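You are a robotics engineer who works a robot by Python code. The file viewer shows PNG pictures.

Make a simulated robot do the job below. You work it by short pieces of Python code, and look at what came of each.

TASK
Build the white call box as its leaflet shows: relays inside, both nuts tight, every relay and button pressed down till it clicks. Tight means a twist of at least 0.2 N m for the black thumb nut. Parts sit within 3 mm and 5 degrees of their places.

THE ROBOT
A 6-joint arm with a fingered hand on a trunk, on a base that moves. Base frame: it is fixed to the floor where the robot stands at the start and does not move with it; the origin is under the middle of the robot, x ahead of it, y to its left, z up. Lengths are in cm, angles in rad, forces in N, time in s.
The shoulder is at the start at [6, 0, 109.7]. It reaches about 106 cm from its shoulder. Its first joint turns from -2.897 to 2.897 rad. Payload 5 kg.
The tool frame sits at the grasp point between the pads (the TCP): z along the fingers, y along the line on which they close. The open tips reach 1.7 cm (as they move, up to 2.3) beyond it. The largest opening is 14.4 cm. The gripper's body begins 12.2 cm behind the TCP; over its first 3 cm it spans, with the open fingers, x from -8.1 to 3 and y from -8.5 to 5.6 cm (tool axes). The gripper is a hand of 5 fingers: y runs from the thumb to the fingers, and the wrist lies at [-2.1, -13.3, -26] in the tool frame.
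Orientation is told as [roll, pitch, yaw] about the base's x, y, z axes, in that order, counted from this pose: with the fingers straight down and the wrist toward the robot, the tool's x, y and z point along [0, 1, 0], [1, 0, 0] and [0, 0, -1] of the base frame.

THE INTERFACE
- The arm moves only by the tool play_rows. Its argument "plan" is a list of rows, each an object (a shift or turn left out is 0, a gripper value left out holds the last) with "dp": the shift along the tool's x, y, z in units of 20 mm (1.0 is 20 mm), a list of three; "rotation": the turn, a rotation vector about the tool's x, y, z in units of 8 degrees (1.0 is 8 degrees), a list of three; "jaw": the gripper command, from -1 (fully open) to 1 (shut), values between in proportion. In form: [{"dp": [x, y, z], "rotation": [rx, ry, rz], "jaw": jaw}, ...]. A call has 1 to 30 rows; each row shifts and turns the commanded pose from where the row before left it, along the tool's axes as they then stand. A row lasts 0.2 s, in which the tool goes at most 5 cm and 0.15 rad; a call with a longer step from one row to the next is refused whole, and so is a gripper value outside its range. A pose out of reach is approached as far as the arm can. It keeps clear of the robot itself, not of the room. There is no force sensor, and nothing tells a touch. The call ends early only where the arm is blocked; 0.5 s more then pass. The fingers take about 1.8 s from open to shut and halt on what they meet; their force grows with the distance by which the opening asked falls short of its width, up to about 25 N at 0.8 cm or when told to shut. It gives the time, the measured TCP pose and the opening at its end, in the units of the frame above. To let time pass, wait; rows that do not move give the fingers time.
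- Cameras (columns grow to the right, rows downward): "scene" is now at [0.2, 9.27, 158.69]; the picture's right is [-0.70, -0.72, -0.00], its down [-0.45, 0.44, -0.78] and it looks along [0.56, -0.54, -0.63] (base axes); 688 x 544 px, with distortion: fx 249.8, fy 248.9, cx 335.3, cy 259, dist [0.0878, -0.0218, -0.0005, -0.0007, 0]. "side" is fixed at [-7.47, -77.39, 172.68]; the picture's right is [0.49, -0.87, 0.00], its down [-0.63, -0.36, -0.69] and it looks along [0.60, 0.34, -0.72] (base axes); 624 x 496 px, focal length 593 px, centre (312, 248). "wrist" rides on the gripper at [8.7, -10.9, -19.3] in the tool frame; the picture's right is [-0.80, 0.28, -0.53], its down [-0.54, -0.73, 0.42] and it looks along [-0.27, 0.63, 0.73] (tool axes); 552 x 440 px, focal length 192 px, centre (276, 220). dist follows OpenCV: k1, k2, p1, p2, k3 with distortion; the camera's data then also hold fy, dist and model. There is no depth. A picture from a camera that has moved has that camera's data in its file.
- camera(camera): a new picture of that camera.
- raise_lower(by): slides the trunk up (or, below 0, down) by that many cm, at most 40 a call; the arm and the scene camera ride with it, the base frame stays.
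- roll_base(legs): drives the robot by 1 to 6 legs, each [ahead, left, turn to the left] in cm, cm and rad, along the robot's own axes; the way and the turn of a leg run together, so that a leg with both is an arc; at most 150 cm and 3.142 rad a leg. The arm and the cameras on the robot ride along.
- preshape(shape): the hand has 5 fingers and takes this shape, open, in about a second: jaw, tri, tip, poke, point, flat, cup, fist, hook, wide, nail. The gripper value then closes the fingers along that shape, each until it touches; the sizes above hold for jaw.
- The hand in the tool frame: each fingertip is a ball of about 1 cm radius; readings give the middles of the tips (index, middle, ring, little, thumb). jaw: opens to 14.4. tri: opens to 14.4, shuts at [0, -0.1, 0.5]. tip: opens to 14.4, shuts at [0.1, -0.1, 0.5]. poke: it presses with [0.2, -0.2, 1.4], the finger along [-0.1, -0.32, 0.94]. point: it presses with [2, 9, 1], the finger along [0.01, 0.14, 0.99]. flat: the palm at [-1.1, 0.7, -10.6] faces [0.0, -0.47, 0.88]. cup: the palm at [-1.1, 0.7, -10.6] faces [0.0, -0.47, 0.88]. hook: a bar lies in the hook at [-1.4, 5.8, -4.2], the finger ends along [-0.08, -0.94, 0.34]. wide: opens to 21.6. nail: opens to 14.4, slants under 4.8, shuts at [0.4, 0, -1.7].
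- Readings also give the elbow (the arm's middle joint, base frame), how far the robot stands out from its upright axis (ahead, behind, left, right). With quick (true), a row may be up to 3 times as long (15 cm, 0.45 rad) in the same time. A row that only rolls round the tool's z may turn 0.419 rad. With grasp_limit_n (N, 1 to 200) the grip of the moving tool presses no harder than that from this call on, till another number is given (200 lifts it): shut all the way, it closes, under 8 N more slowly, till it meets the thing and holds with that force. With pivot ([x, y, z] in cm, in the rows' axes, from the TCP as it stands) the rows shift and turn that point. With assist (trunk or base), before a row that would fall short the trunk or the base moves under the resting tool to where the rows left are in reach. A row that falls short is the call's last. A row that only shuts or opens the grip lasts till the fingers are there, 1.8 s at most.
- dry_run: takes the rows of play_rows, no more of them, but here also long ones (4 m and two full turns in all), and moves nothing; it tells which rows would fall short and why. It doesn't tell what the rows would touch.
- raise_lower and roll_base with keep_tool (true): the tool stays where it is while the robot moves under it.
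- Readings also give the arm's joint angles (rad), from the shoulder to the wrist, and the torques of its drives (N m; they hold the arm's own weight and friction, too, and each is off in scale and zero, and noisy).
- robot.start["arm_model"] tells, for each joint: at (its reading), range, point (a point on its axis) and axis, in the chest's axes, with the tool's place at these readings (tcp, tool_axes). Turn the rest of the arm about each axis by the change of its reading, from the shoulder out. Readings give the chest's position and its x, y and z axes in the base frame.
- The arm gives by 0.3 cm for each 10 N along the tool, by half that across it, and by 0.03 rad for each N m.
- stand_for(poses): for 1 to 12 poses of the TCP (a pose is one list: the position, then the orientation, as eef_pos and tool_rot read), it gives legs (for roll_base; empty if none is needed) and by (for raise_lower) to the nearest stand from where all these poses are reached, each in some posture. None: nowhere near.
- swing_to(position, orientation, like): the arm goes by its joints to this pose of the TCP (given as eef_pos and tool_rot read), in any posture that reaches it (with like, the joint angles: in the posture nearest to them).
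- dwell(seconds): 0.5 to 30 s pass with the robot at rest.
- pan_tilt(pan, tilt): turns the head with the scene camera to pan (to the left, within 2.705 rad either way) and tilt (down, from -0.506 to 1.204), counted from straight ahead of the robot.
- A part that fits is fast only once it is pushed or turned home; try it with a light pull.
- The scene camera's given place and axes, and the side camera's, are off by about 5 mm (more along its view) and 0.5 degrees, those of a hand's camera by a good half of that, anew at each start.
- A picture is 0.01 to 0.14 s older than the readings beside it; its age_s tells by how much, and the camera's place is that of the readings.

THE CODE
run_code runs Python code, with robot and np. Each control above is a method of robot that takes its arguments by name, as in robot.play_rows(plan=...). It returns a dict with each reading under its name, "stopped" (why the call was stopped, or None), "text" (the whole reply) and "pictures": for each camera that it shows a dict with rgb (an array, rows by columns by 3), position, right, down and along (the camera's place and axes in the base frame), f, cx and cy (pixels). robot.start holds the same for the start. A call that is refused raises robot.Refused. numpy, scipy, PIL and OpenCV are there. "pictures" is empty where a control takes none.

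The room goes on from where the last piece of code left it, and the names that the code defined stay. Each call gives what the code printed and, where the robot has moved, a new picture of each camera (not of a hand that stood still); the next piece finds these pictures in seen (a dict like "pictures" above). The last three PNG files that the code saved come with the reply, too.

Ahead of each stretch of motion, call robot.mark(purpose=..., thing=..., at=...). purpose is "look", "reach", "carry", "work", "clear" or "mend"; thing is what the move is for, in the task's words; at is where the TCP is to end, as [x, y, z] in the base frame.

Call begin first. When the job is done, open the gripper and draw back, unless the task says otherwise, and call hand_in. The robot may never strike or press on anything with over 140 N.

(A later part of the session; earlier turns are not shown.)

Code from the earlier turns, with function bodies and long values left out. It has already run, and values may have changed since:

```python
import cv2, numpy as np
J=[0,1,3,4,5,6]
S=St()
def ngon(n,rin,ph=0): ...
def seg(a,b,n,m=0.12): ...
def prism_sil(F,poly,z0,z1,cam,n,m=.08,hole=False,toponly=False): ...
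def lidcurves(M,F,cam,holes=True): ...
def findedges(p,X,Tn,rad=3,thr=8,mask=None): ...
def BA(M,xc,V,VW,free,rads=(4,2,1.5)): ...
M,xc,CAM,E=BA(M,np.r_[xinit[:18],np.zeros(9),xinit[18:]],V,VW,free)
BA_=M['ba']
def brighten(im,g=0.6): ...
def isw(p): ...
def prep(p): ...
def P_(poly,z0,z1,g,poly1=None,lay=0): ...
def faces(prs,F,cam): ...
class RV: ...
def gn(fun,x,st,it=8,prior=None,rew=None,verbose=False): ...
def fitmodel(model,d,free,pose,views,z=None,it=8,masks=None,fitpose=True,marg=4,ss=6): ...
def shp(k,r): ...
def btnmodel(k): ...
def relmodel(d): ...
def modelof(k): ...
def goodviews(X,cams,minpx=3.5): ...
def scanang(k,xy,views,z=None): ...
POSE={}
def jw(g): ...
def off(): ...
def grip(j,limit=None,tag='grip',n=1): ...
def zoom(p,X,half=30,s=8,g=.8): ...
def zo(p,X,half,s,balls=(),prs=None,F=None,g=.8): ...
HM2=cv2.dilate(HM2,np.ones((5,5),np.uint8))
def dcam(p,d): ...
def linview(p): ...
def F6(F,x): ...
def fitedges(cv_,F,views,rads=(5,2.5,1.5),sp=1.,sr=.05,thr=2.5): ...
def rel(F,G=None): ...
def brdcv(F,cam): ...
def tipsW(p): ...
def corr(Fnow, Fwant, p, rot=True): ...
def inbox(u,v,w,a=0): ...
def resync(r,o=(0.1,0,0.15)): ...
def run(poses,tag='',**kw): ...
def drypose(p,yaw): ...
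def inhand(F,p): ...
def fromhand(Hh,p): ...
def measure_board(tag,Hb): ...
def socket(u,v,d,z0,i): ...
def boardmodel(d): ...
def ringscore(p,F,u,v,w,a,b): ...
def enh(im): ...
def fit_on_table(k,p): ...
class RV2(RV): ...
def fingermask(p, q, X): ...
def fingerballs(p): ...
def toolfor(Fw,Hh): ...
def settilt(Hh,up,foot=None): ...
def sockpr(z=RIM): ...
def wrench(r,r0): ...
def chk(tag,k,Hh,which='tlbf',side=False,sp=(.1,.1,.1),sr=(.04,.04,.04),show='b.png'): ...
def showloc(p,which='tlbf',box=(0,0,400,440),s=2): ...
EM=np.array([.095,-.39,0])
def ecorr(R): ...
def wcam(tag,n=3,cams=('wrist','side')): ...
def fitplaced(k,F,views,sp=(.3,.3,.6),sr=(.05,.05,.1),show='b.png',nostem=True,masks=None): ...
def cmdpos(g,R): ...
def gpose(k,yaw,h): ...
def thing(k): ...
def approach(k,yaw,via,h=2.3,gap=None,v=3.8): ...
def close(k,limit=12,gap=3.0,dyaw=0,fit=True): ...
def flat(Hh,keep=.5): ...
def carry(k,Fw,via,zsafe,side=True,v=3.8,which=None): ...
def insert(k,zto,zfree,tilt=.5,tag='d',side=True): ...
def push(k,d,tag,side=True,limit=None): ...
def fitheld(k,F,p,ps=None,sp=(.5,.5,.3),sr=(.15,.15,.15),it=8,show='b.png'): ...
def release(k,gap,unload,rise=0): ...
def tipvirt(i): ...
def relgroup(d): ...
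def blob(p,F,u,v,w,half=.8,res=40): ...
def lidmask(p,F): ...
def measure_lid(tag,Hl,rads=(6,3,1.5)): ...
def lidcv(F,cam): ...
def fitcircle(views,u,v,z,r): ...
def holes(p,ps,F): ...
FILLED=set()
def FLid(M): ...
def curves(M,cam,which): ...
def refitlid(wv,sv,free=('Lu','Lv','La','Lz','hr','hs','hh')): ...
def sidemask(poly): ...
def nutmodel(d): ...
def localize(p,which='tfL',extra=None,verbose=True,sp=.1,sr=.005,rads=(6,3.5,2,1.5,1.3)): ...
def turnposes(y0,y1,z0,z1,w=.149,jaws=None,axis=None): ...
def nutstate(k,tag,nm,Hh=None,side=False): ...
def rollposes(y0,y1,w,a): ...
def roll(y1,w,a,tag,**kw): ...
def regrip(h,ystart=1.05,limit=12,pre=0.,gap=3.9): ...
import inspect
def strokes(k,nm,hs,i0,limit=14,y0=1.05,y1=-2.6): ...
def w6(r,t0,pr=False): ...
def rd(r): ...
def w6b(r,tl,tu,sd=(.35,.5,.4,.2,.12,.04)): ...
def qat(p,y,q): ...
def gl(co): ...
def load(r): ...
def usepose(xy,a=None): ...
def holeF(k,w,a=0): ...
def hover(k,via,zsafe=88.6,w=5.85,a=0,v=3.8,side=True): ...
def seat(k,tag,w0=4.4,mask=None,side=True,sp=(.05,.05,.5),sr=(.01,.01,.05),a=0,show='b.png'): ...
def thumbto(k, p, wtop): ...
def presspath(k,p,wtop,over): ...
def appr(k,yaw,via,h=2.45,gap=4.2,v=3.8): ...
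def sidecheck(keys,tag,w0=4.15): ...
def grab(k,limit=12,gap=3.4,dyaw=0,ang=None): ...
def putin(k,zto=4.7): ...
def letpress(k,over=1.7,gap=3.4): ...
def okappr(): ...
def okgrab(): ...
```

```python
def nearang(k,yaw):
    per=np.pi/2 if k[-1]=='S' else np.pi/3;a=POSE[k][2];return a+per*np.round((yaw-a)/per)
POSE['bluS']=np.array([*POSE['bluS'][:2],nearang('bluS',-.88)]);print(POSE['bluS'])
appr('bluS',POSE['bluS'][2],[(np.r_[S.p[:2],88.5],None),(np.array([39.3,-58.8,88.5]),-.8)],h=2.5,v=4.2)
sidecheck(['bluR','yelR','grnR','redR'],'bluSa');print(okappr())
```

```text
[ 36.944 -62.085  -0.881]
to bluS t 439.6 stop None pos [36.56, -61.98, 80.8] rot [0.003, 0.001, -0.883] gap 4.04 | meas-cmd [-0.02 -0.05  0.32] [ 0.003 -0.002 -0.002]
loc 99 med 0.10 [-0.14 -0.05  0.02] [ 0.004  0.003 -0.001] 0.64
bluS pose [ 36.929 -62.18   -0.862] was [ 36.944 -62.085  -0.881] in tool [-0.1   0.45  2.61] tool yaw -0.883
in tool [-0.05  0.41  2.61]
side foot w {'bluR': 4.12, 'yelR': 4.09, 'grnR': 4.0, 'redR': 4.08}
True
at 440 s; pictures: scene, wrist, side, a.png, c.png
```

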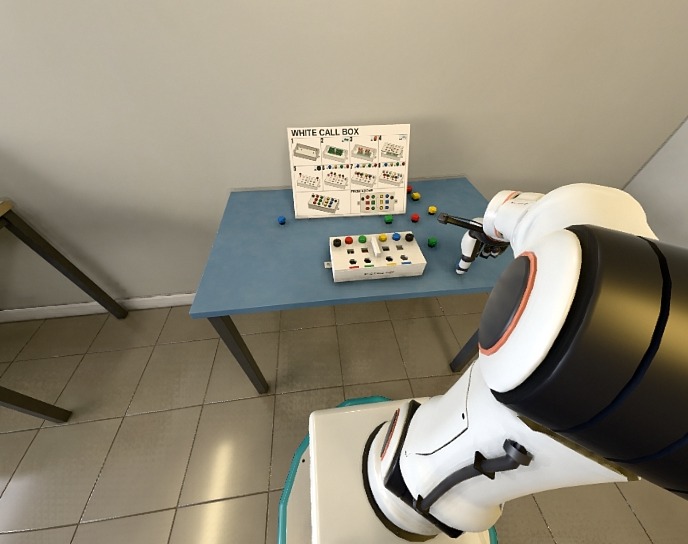

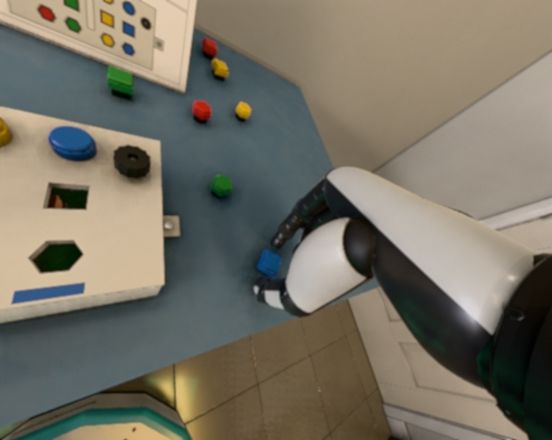

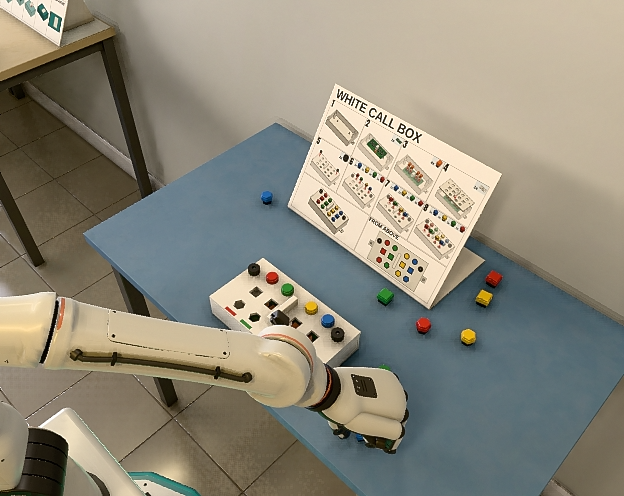

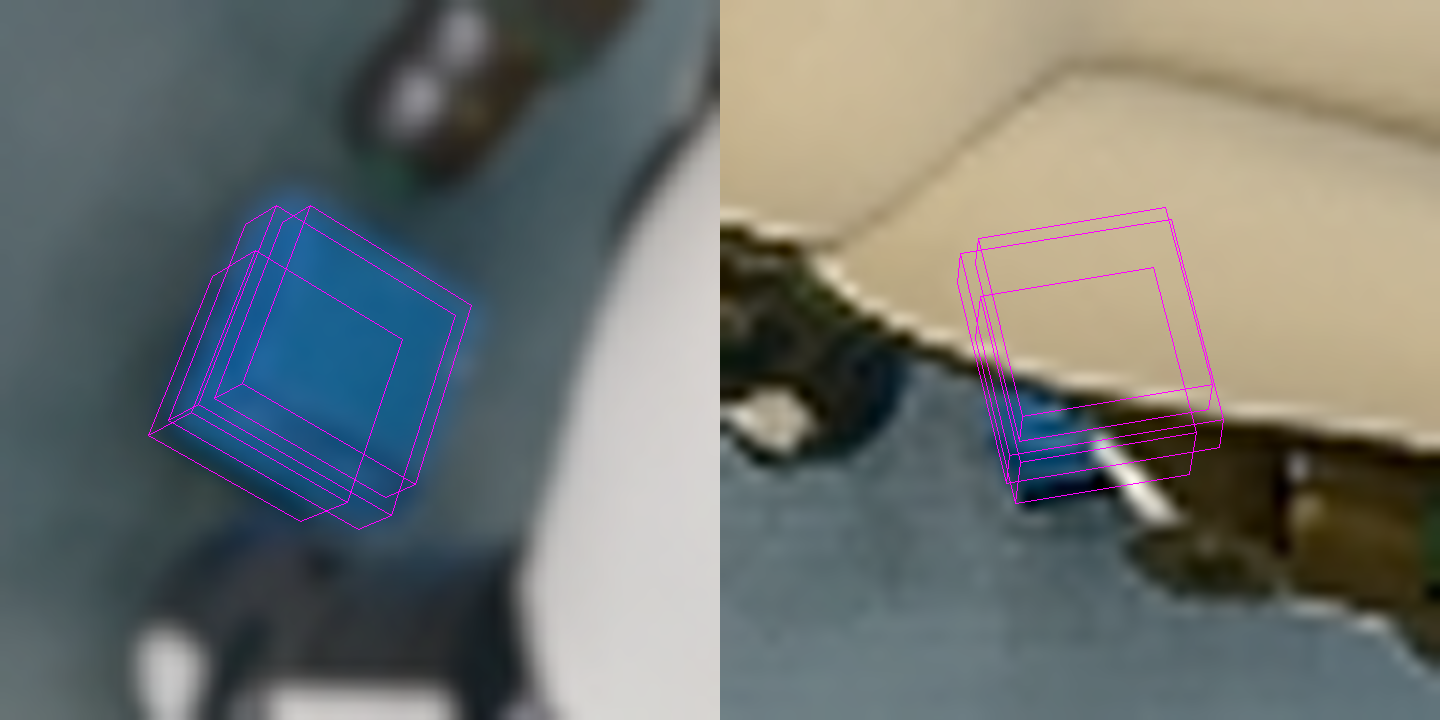

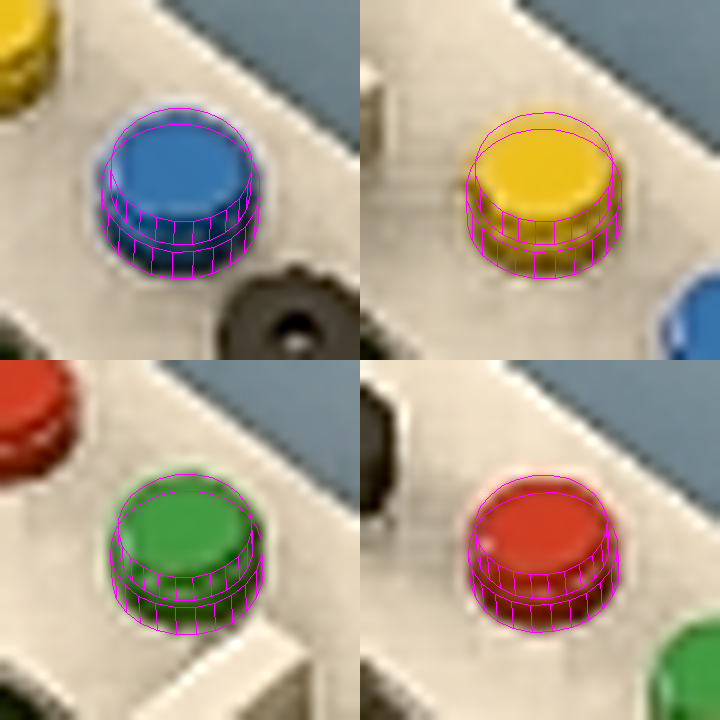

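```python
F=grab('bluS',ang=POSE['bluS'][2]+.005)
print('angle on table %.3f'%np.arctan2(F[0][1,0],F[0][0,0]))
if okgrab(): hover('bluS',[(np.array([38.3,-59.6,88.7]),None)],zsafe=88.7,w=5.9)
```

```text
close t 441.5 stop None pos [36.67, -62.07, 80.71] rot [0.002, 0.0, -0.883] gap 1.96 | meas-cmd [ 0.01 -0.09  0.34] [ 0.001 -0.002 -0.002]
[0.06, 1.89, 0.62] [0.01, -2.07, 0.4]
loc 98 med 0.11 [-0.09 -0.08  0.  ] [ 0.003  0.002 -0.002] 0.63
bluS held: foot in tool [-0.2   0.35  2.54] up in tool [ 0.002 -0.004 -1.   ] rms 0.0133 views 1
 H [-0.17  0.35  2.54] yaw in hand -1.567
angle on table -2.451
carry t 444.2 stop None pos [46.78, -46.26, 86.75] rot [0.002, 0.005, -0.26] gap 1.89 | meas-cmd [0.01 0.01 0.31] [0.    0.001 0.001]
[0.06, 1.89, 0.62] [0.01, -2.07, 0.4]
loc 234 med 0.08 [-0.14 -0.01 -0.01] [0.002 0.001 0.001] 0.66
bluS held: foot in tool [-0.2   0.35  2.55] up in tool [-0.004 -0.005 -1.   ] rms 0.0169 views 2
 old [7.59 0.08 6.1 ] up [0.003 0.002] yaw 0.002 
 new [7.61 0.08 6.1 ] up [0.009 0.   ] yaw -0.005
 error (u,v) [-0.    0.02]
at 444 s; pictures: scene, wrist, side, b.png
```

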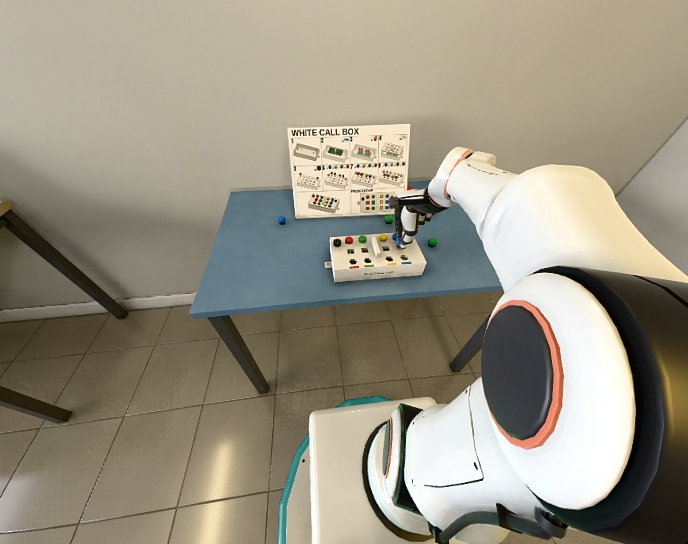

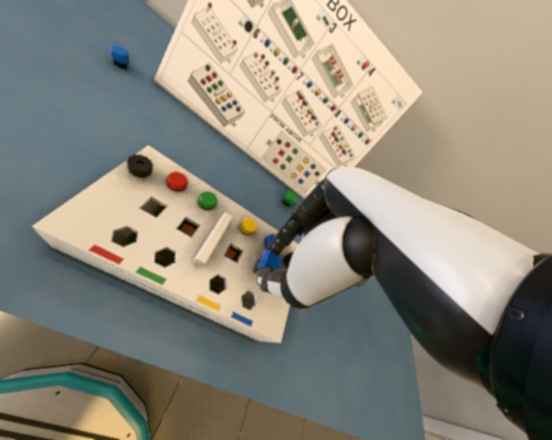

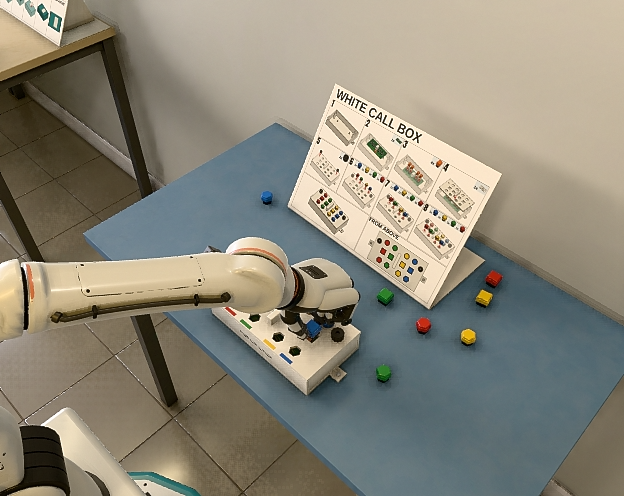

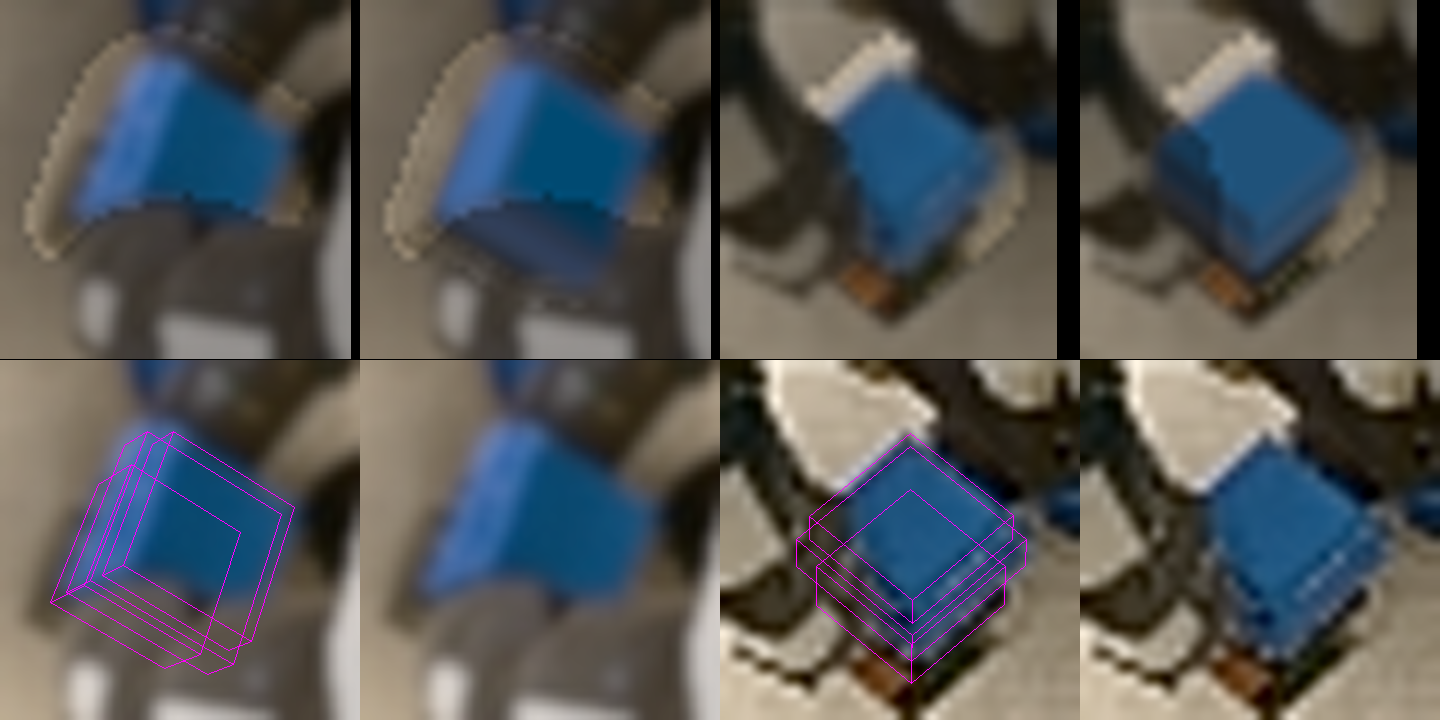

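```python
def letpress2(k,over=1.7,gap=2.8,g2=.4,force=False):
    robot.mark(purpose='clear',thing=thing(k),at=list(map(float,S.p)))
    r=run([(S.p,S.R,jw(gap))],'open');print(r['fingertips'][0],r['fingertips'][4]);p,o=seat(k,k+'e',4.3,mask=HM2,show='c.png');S.pe=p
    if min(x for x in o if x is not None)>4.5 and not force: print('STANDS HIGH');return False
    return press2(k,p,over,g2)
def press2(k,p,over=1.7,g2=.4,wtop=6.51):
    t,R=p['tcp'];th=np.array([.03,-(g2/2+1.1),.4])-EM
    pc=S.p+holeF(k,wtop)[1]-(t+R@np.r_[th[:2],th[2]+1.43]);z_=pc[2];a_=S.p.copy();f_=lambda s,z:np.r_[a_[:2]+(pc[:2]-a_[:2])*s,z];j0=S.jaw
    path=[(f_(0,a_[2]+.7),j0),(f_(0,z_+.5),j0),(f_(.3,z_+.8),j0),(f_(.8,z_+.8),jw(g2)),(f_(1,z_+.6),None),(f_(1,z_+.3),None),(f_(1,z_),None)]+[(f_(1,z_-x),None) for x in np.linspace(0,over,int(np.ceil(over/.35))+1)[1:]]
    robot.mark(purpose='work',thing=thing(k),at=list(map(float,path[-1][0])));r0=S.r
    r=run([(x,S.R,j) for x,j in path],'press');print('press force',wrench(r,r0),r['fingertips'][0],r['fingertips'][4])
    FILLED.add(k);p,o=seat(k,k+'f',4.1,mask=HM2,show='a.png');print('thumb tcp z %.2f (seated: 86.4)'%p['tcp'][0][2]);return True
if putin('bluS',4.75): letpress2('bluS')
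```

```text
insert t 445.7 stop None pos [46.82, -46.31, 85.55] rot [0.002, 0.005, -0.262] gap 1.89 | meas-cmd [ 0.07 -0.04  0.46] [ 0.     0.001 -0.006]
F [-2.6 -0.   1.3] [0.06, 1.89, 0.62]
loc 228 med 0.09 [-0.11 -0.09  0.1 ] [0.002 0.001 0.001] 0.65
bluS held: foot in tool [-0.16  0.4   2.56] up in tool [-0.035 -0.012 -0.999] rms 0.0162 views 2
 old [7.56 0.01 4.85] up [0.01 0.  ] yaw -0.006 
 new [7.52 0.06 4.84] up [ 0.041 -0.007] yaw 0.000
inserted 1.3 4.84
open t 447.2 stop None pos [46.81, -46.31, 85.54] rot [0.004, 0.003, -0.26] gap 2.58 | meas-cmd [ 0.06 -0.04  0.45] [ 0.002 -0.001 -0.004]
[0.04, 2.29, 0.62] [-0.05, -2.56, 0.45]
loc 229 med 0.09 [-0.11 -0.07  0.08] [0.002 0.001 0.001] 0.63
bluS foot w [4.15, 4.17]
press t 450.1 stop None pos [47.88, -46.86, 86.24] rot [0.006, 0.005, -0.262] gap 0.8 | meas-cmd [-0.09 -0.06  1.9 ] [ 0.004 -0.    -0.006]
press force [-6.9  2.6 23.2] [0.15, 0.7, 0.45] [0.09, -0.88, 0.17]
loc 226 med 0.08 [ 0.04 -0.12  0.07] [0.003 0.001 0.   ] 0.65
bluS foot w [4.05, 4.07]
thumb tcp z 86.33 (seated: 86.4)
at 450 s; pictures: scene, wrist, side, b.png, c.png, a.png
```

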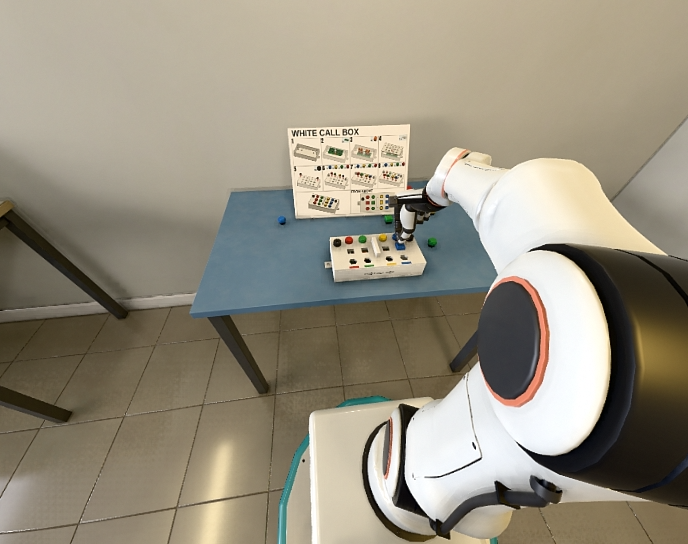

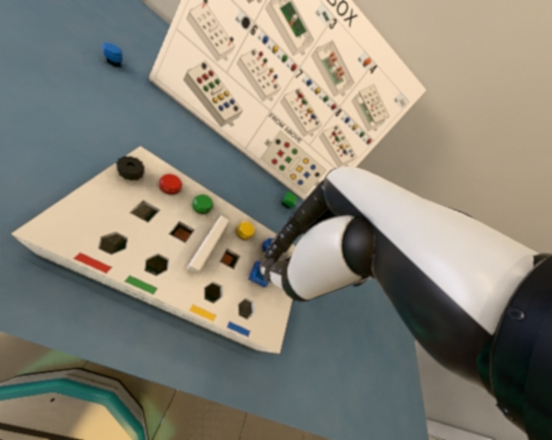

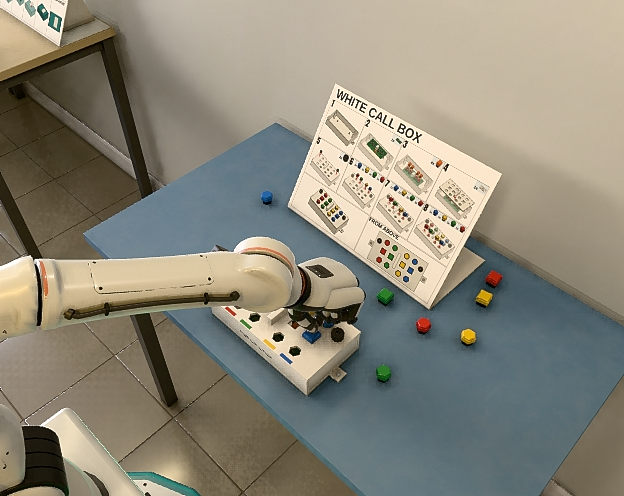

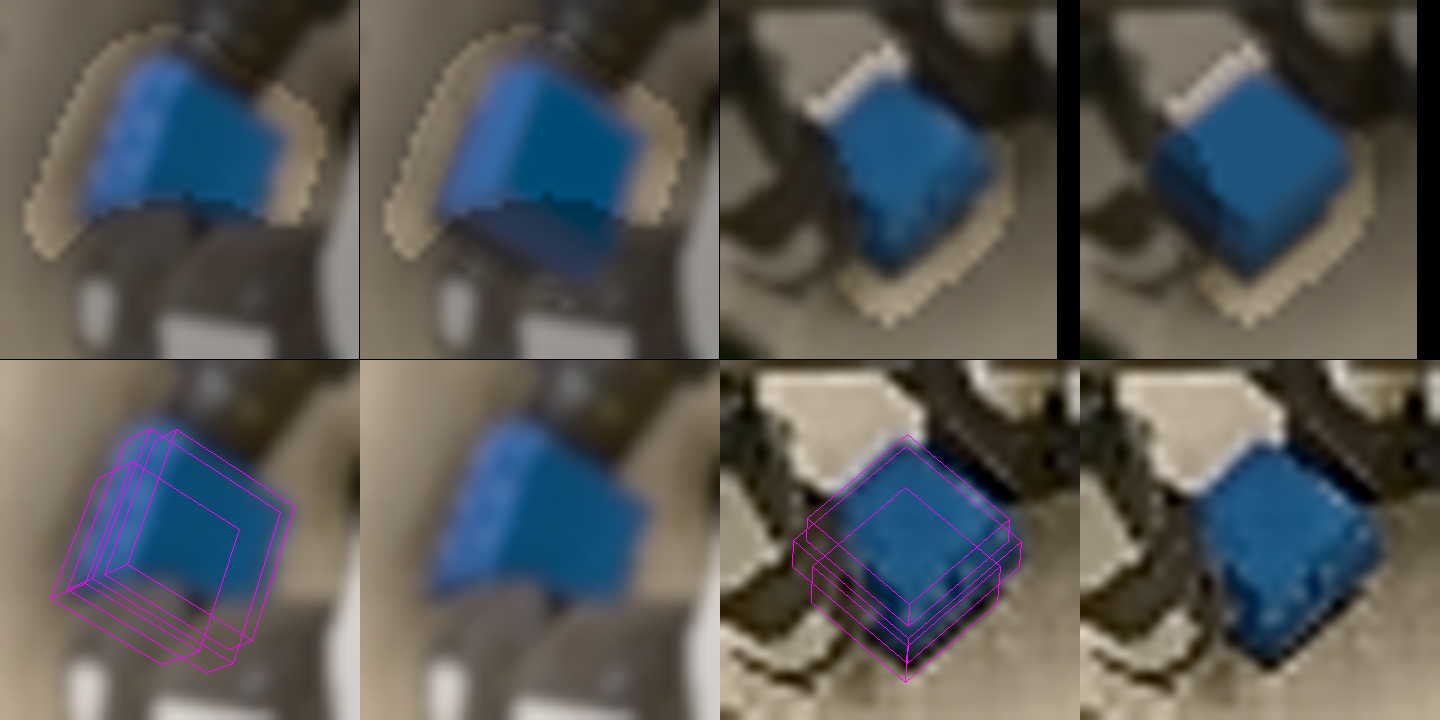

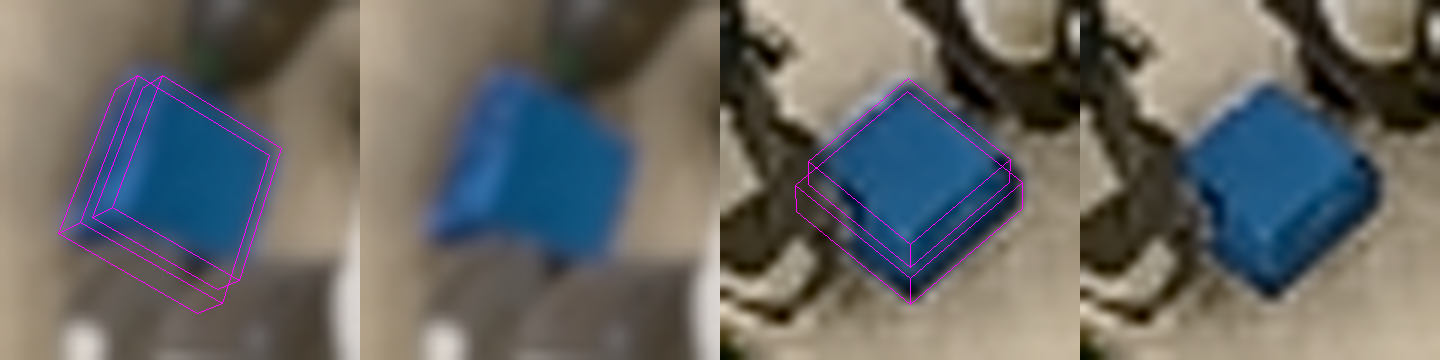

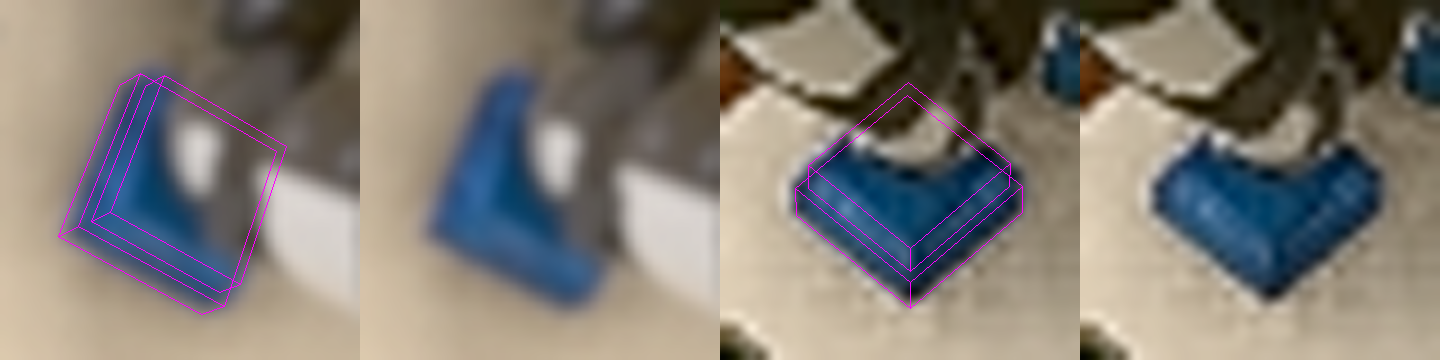

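```python
src=inspect.getsource(press2).replace("-(g2/2+1.1)","-1.0");exec(src)
POSE['grnS']=np.array([*POSE['grnS'][:2],nearang('grnS',BA_)]);print(POSE['grnS'])
appr('grnS',POSE['grnS'][2],[(np.r_[S.p[:2],88.4],None),(np.array([61.5,-52,88.2]),None)],h=2.5,gap=3.9)
sidecheck(['bluS'],'grnSa');print(okappr())
```

```text
[ 65.114 -53.317  -0.211]
to grnS t 452.7 stop None pos [64.87, -53.29, 80.99] rot [0.001, -0.004, -0.215] gap 3.95 | meas-cmd [ 0.07 -0.16  0.51] [ 0.    -0.004 -0.004]
loc 69 med 0.06 [ 0.15 -0.04 -0.08] [-0.004 -0.007 -0.   ] 0.57
grnS pose [ 65.172 -53.358  -0.225] was [ 65.114 -53.317  -0.211] in tool [-0.1   0.18  2.53] tool yaw -0.214
in tool [-0.08  0.13  2.53]
side foot w {'bluS': 4.1}
True
at 453 s; pictures: scene, wrist, side, a.png, c.png
```

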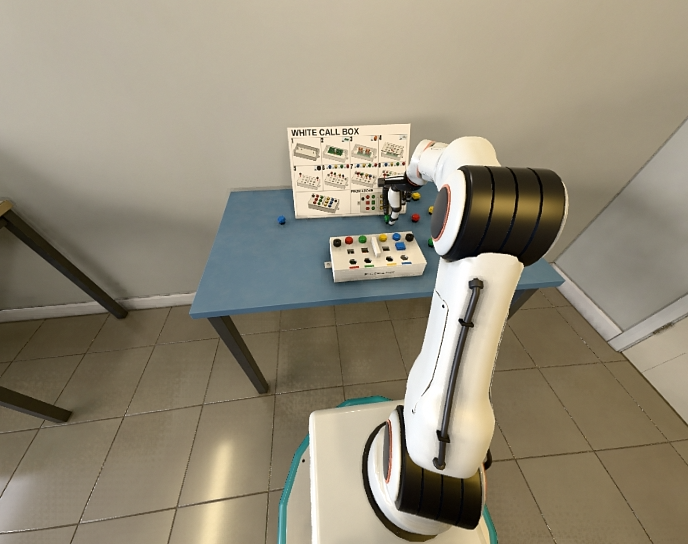

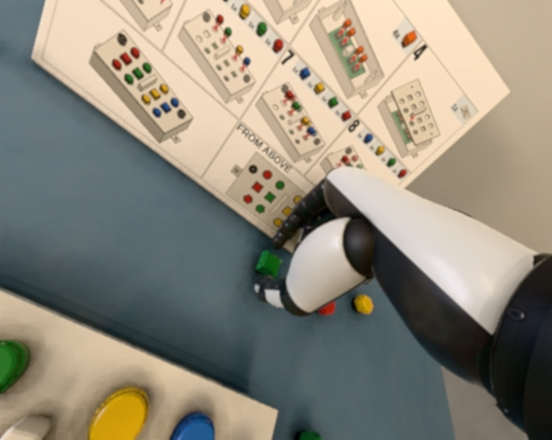

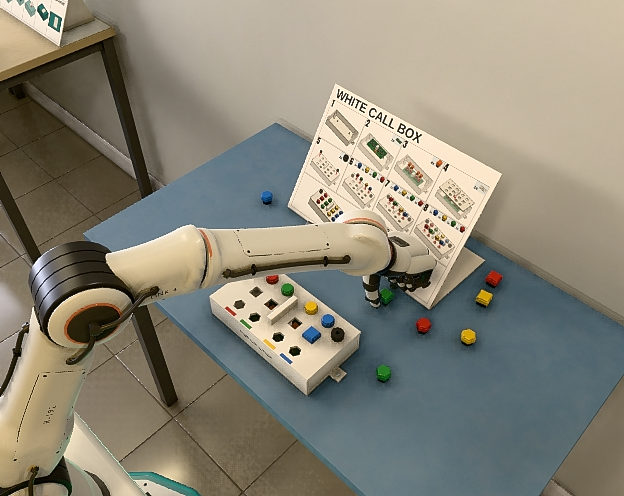

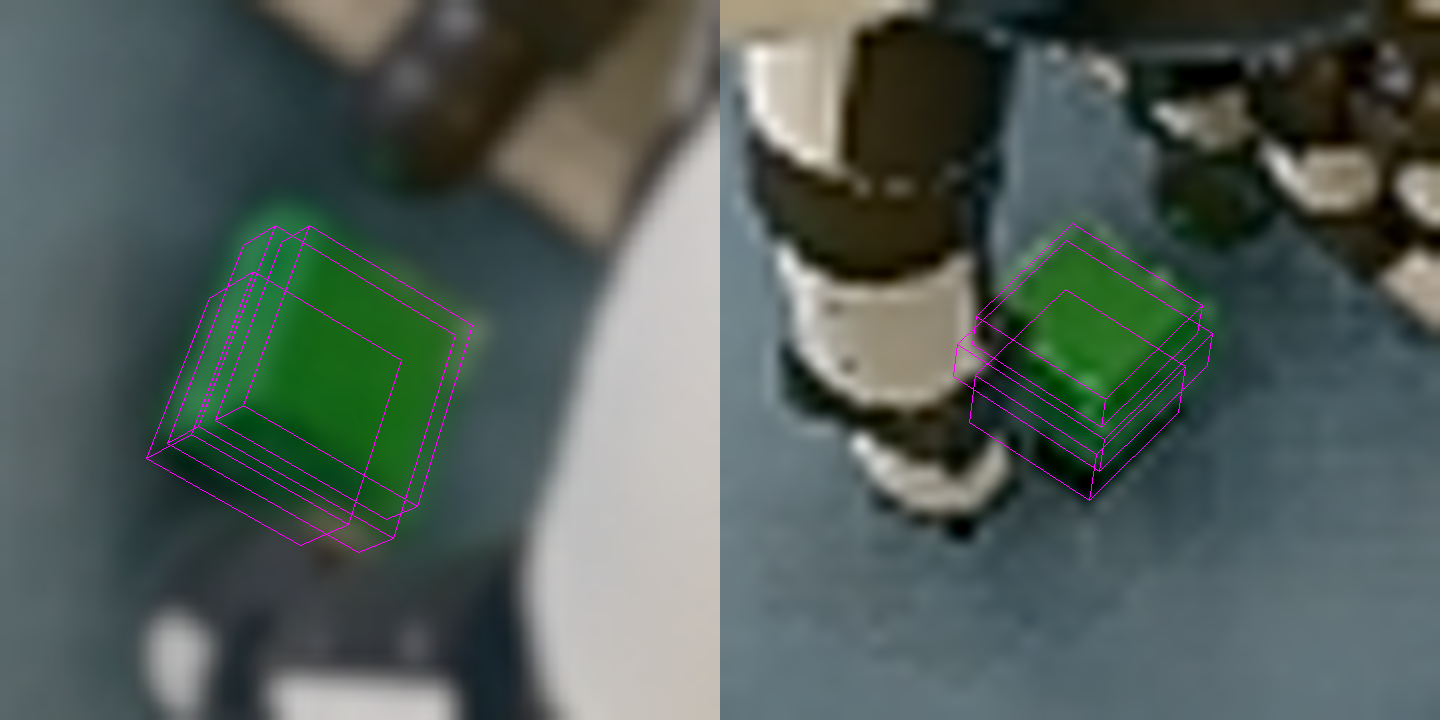

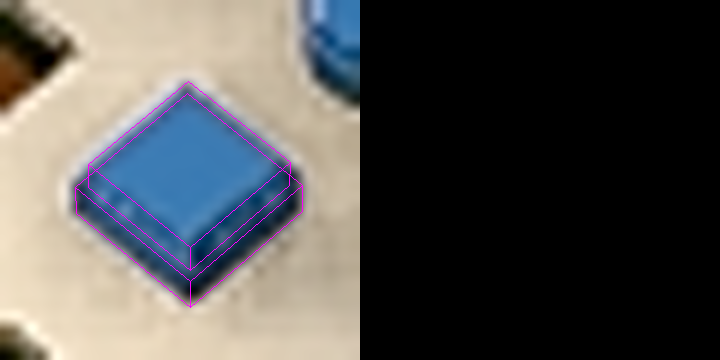

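```python
def shift_side(a,b,box):
    A_=cv2.cvtColor(np.clip(CAM[a+'_s']['rgb'],0,255).astype(np.uint8),cv2.COLOR_RGB2GRAY)[box[1]:box[3],box[0]:box[2]].astype(np.float32)
    B_=cv2.cvtColor(np.clip(CAM[b+'_s']['rgb'],0,255).astype(np.uint8),cv2.COLOR_RGB2GRAY)[box[1]:box[3],box[0]:box[2]].astype(np.float32)
    W_=np.eye(2,3,dtype=np.float32);_,W_=cv2.findTransformECC(A_,B_,W_,cv2.MOTION_TRANSLATION);return W_[:,2].round(2)
print(shift_side('bluSa','grnSa',(340,85,500,200)),shift_side('nut1a','grnSa',(340,85,500,200)),S.r['fingertips'],S.r['joint torques'],S.r['chest position'])
```

```text
[-0. -0.] [-0. -0.] [[0.03, 2.87, 0.58], [-1.21, -0.52, -6.6], [-3.57, -1.0, -7.85], [-5.14, -1.16, -8.83], [-0.05, -3.11, 0.45]] [0.46, -33.4, -0.79, -10.17, 0.73, -1.23, -0.53] [-3.58, -21.88, 87.86]
at 453 s; pictures: none, as the robot has not moved
```

```python
F=grab('grnS',ang=POSE['grnS'][2]-.005,gap=3.3)
if okgrab(): hover('grnS',[(np.array([63,-51,88.7]),None)],zsafe=88.7,w=5.85)
```

```text
close t 454.6 stop None pos [64.66, -53.25, 80.86] rot [0.001, -0.005, -0.215] gap 1.99 | meas-cmd [ 0.04 -0.16  0.42] [-0.    -0.005 -0.004]
[0.02, 1.86, 0.6] [-0.01, -2.25, 0.44]
loc 74 med 0.07 [0.08 0.03 0.05] [ 0.003 -0.002  0.003] 0.55
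grnS held: foot in tool [-0.17  0.27  2.65] up in tool [ 0.004  0.005 -1.   ] rms 0.0132 views 1
 H [-0.14  0.26  2.65] yaw in hand -1.556
carry t 457.3 stop None pos [49.58, -36.01, 86.96] rot [0.006, -0.003, -0.273] gap 1.99 | meas-cmd [ 0.03 -0.05  0.47] [ 0.003  0.002 -0.   ]
[0.02, 1.86, 0.6] [-0.01, -2.25, 0.44]
loc 207 med 0.13 [ 0.01 -0.03  0.08] [ 0.004 -0.002  0.002] 0.64
grnS held: foot in tool [-0.09  0.21  2.62] up in tool [-0.006  0.007 -1.   ] rms 0.0158 views 2
 old [-3.21  0.01  6.01] up [0.007 0.002] yaw 0.002 
 new [-3.27 -0.04  6.03] up [0.017 0.004] yaw -0.002
 error (u,v) [-0.16 -0.08]
at 457 s; pictures: scene, wrist, side, b.png
```

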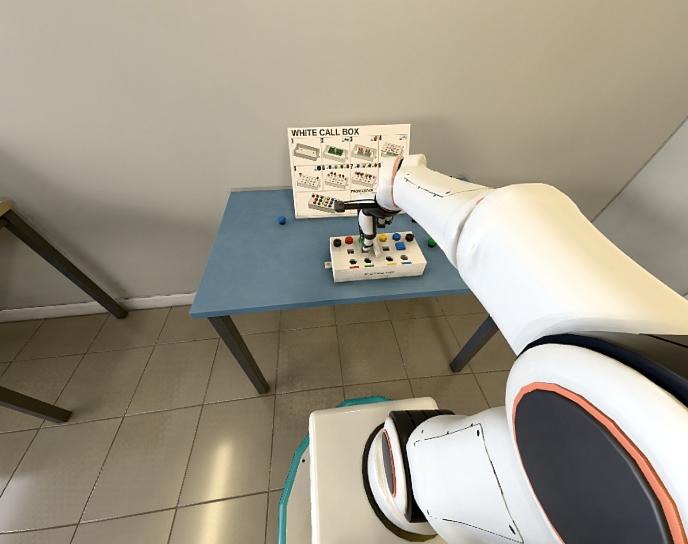

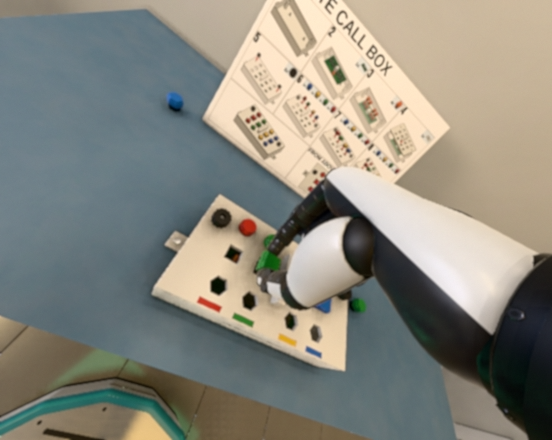

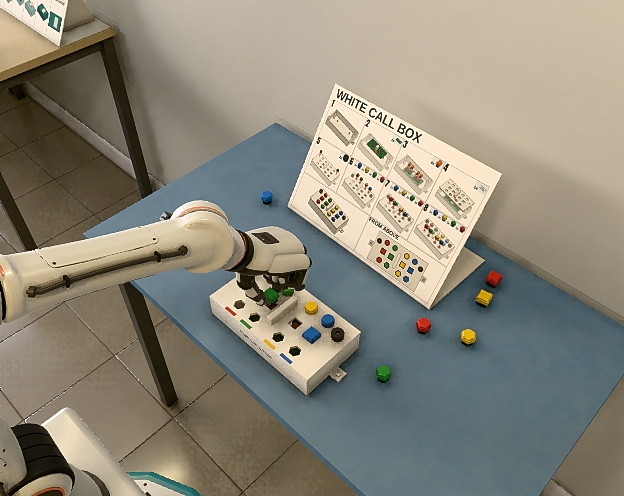

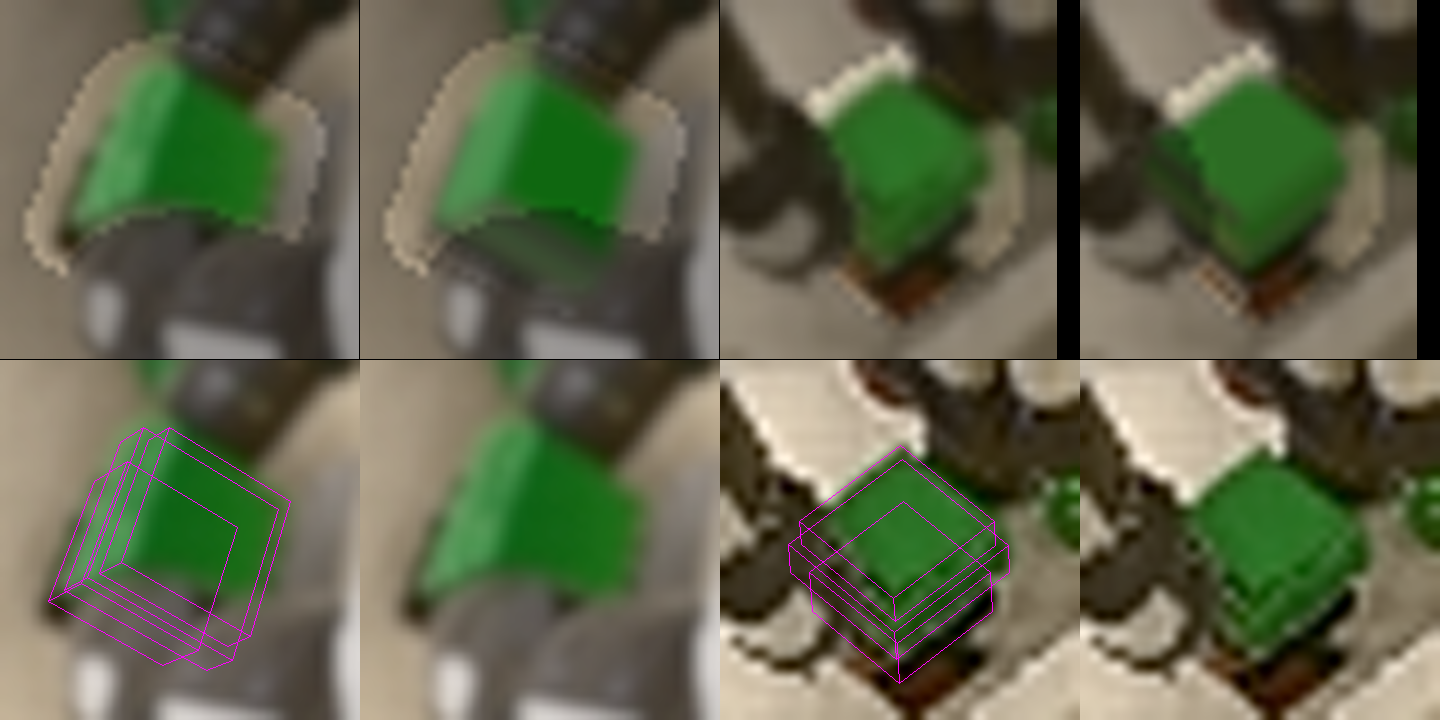

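```python
if putin('grnS',4.72): letpress2('grnS')
```

```text
insert t 458.8 stop None pos [49.62, -36.15, 85.36] rot [0.004, -0.004, -0.272] gap 2.08 | meas-cmd [ 0.04 -0.02  0.18] [ 0.001  0.001 -0.001]
F [-2.1 -0.   1.3] [0.02, 1.86, 0.6]
loc 189 med 0.11 [-0.04  0.01 -0.07] [ 0.003 -0.001  0.003] 0.62
grnS held: foot in tool [-0.12  0.3   2.66] up in tool [ 0.03  -0.021 -0.999] rms 0.0173 views 2
 old [-3.07  0.03  4.68] up [0.013 0.004] yaw -0.002 
 new [-3.05  0.12  4.65] up [-0.024 -0.024] yaw 0.002
inserted 1.3 4.65
open t 460.1 stop None pos [49.6, -36.14, 85.41] rot [0.004, -0.005, -0.272] gap 2.85 | meas-cmd [ 0.02 -0.01  0.23] [ 0.     0.    -0.001]
[0.08, 2.2, 0.58] [0.17, -2.49, 0.41]
loc 187 med 0.11 [-0.03  0.02 -0.07] [ 0.003 -0.001  0.003] 0.63
grnS foot w [4.15, 3.87]
press t 463.1 stop None pos [50.53, -36.35, 86.38] rot [0.009, -0.003, -0.273] gap 0.34 | meas-cmd [0.12 0.01 1.9 ] [ 0.006  0.001 -0.002]
press force [-4.9  1.9 25.9] [0.25, 1.28, 0.55] [0.01, -1.24, 0.39]
loc 201 med 0.12 [-0.09 -0.08  0.05] [0.002 0.001 0.002] 0.65
grnS foot w [4.07, 3.87]
thumb tcp z 86.50 (seated: 86.4)
at 463 s; pictures: scene, wrist, side, b.png, c.png, a.png
```

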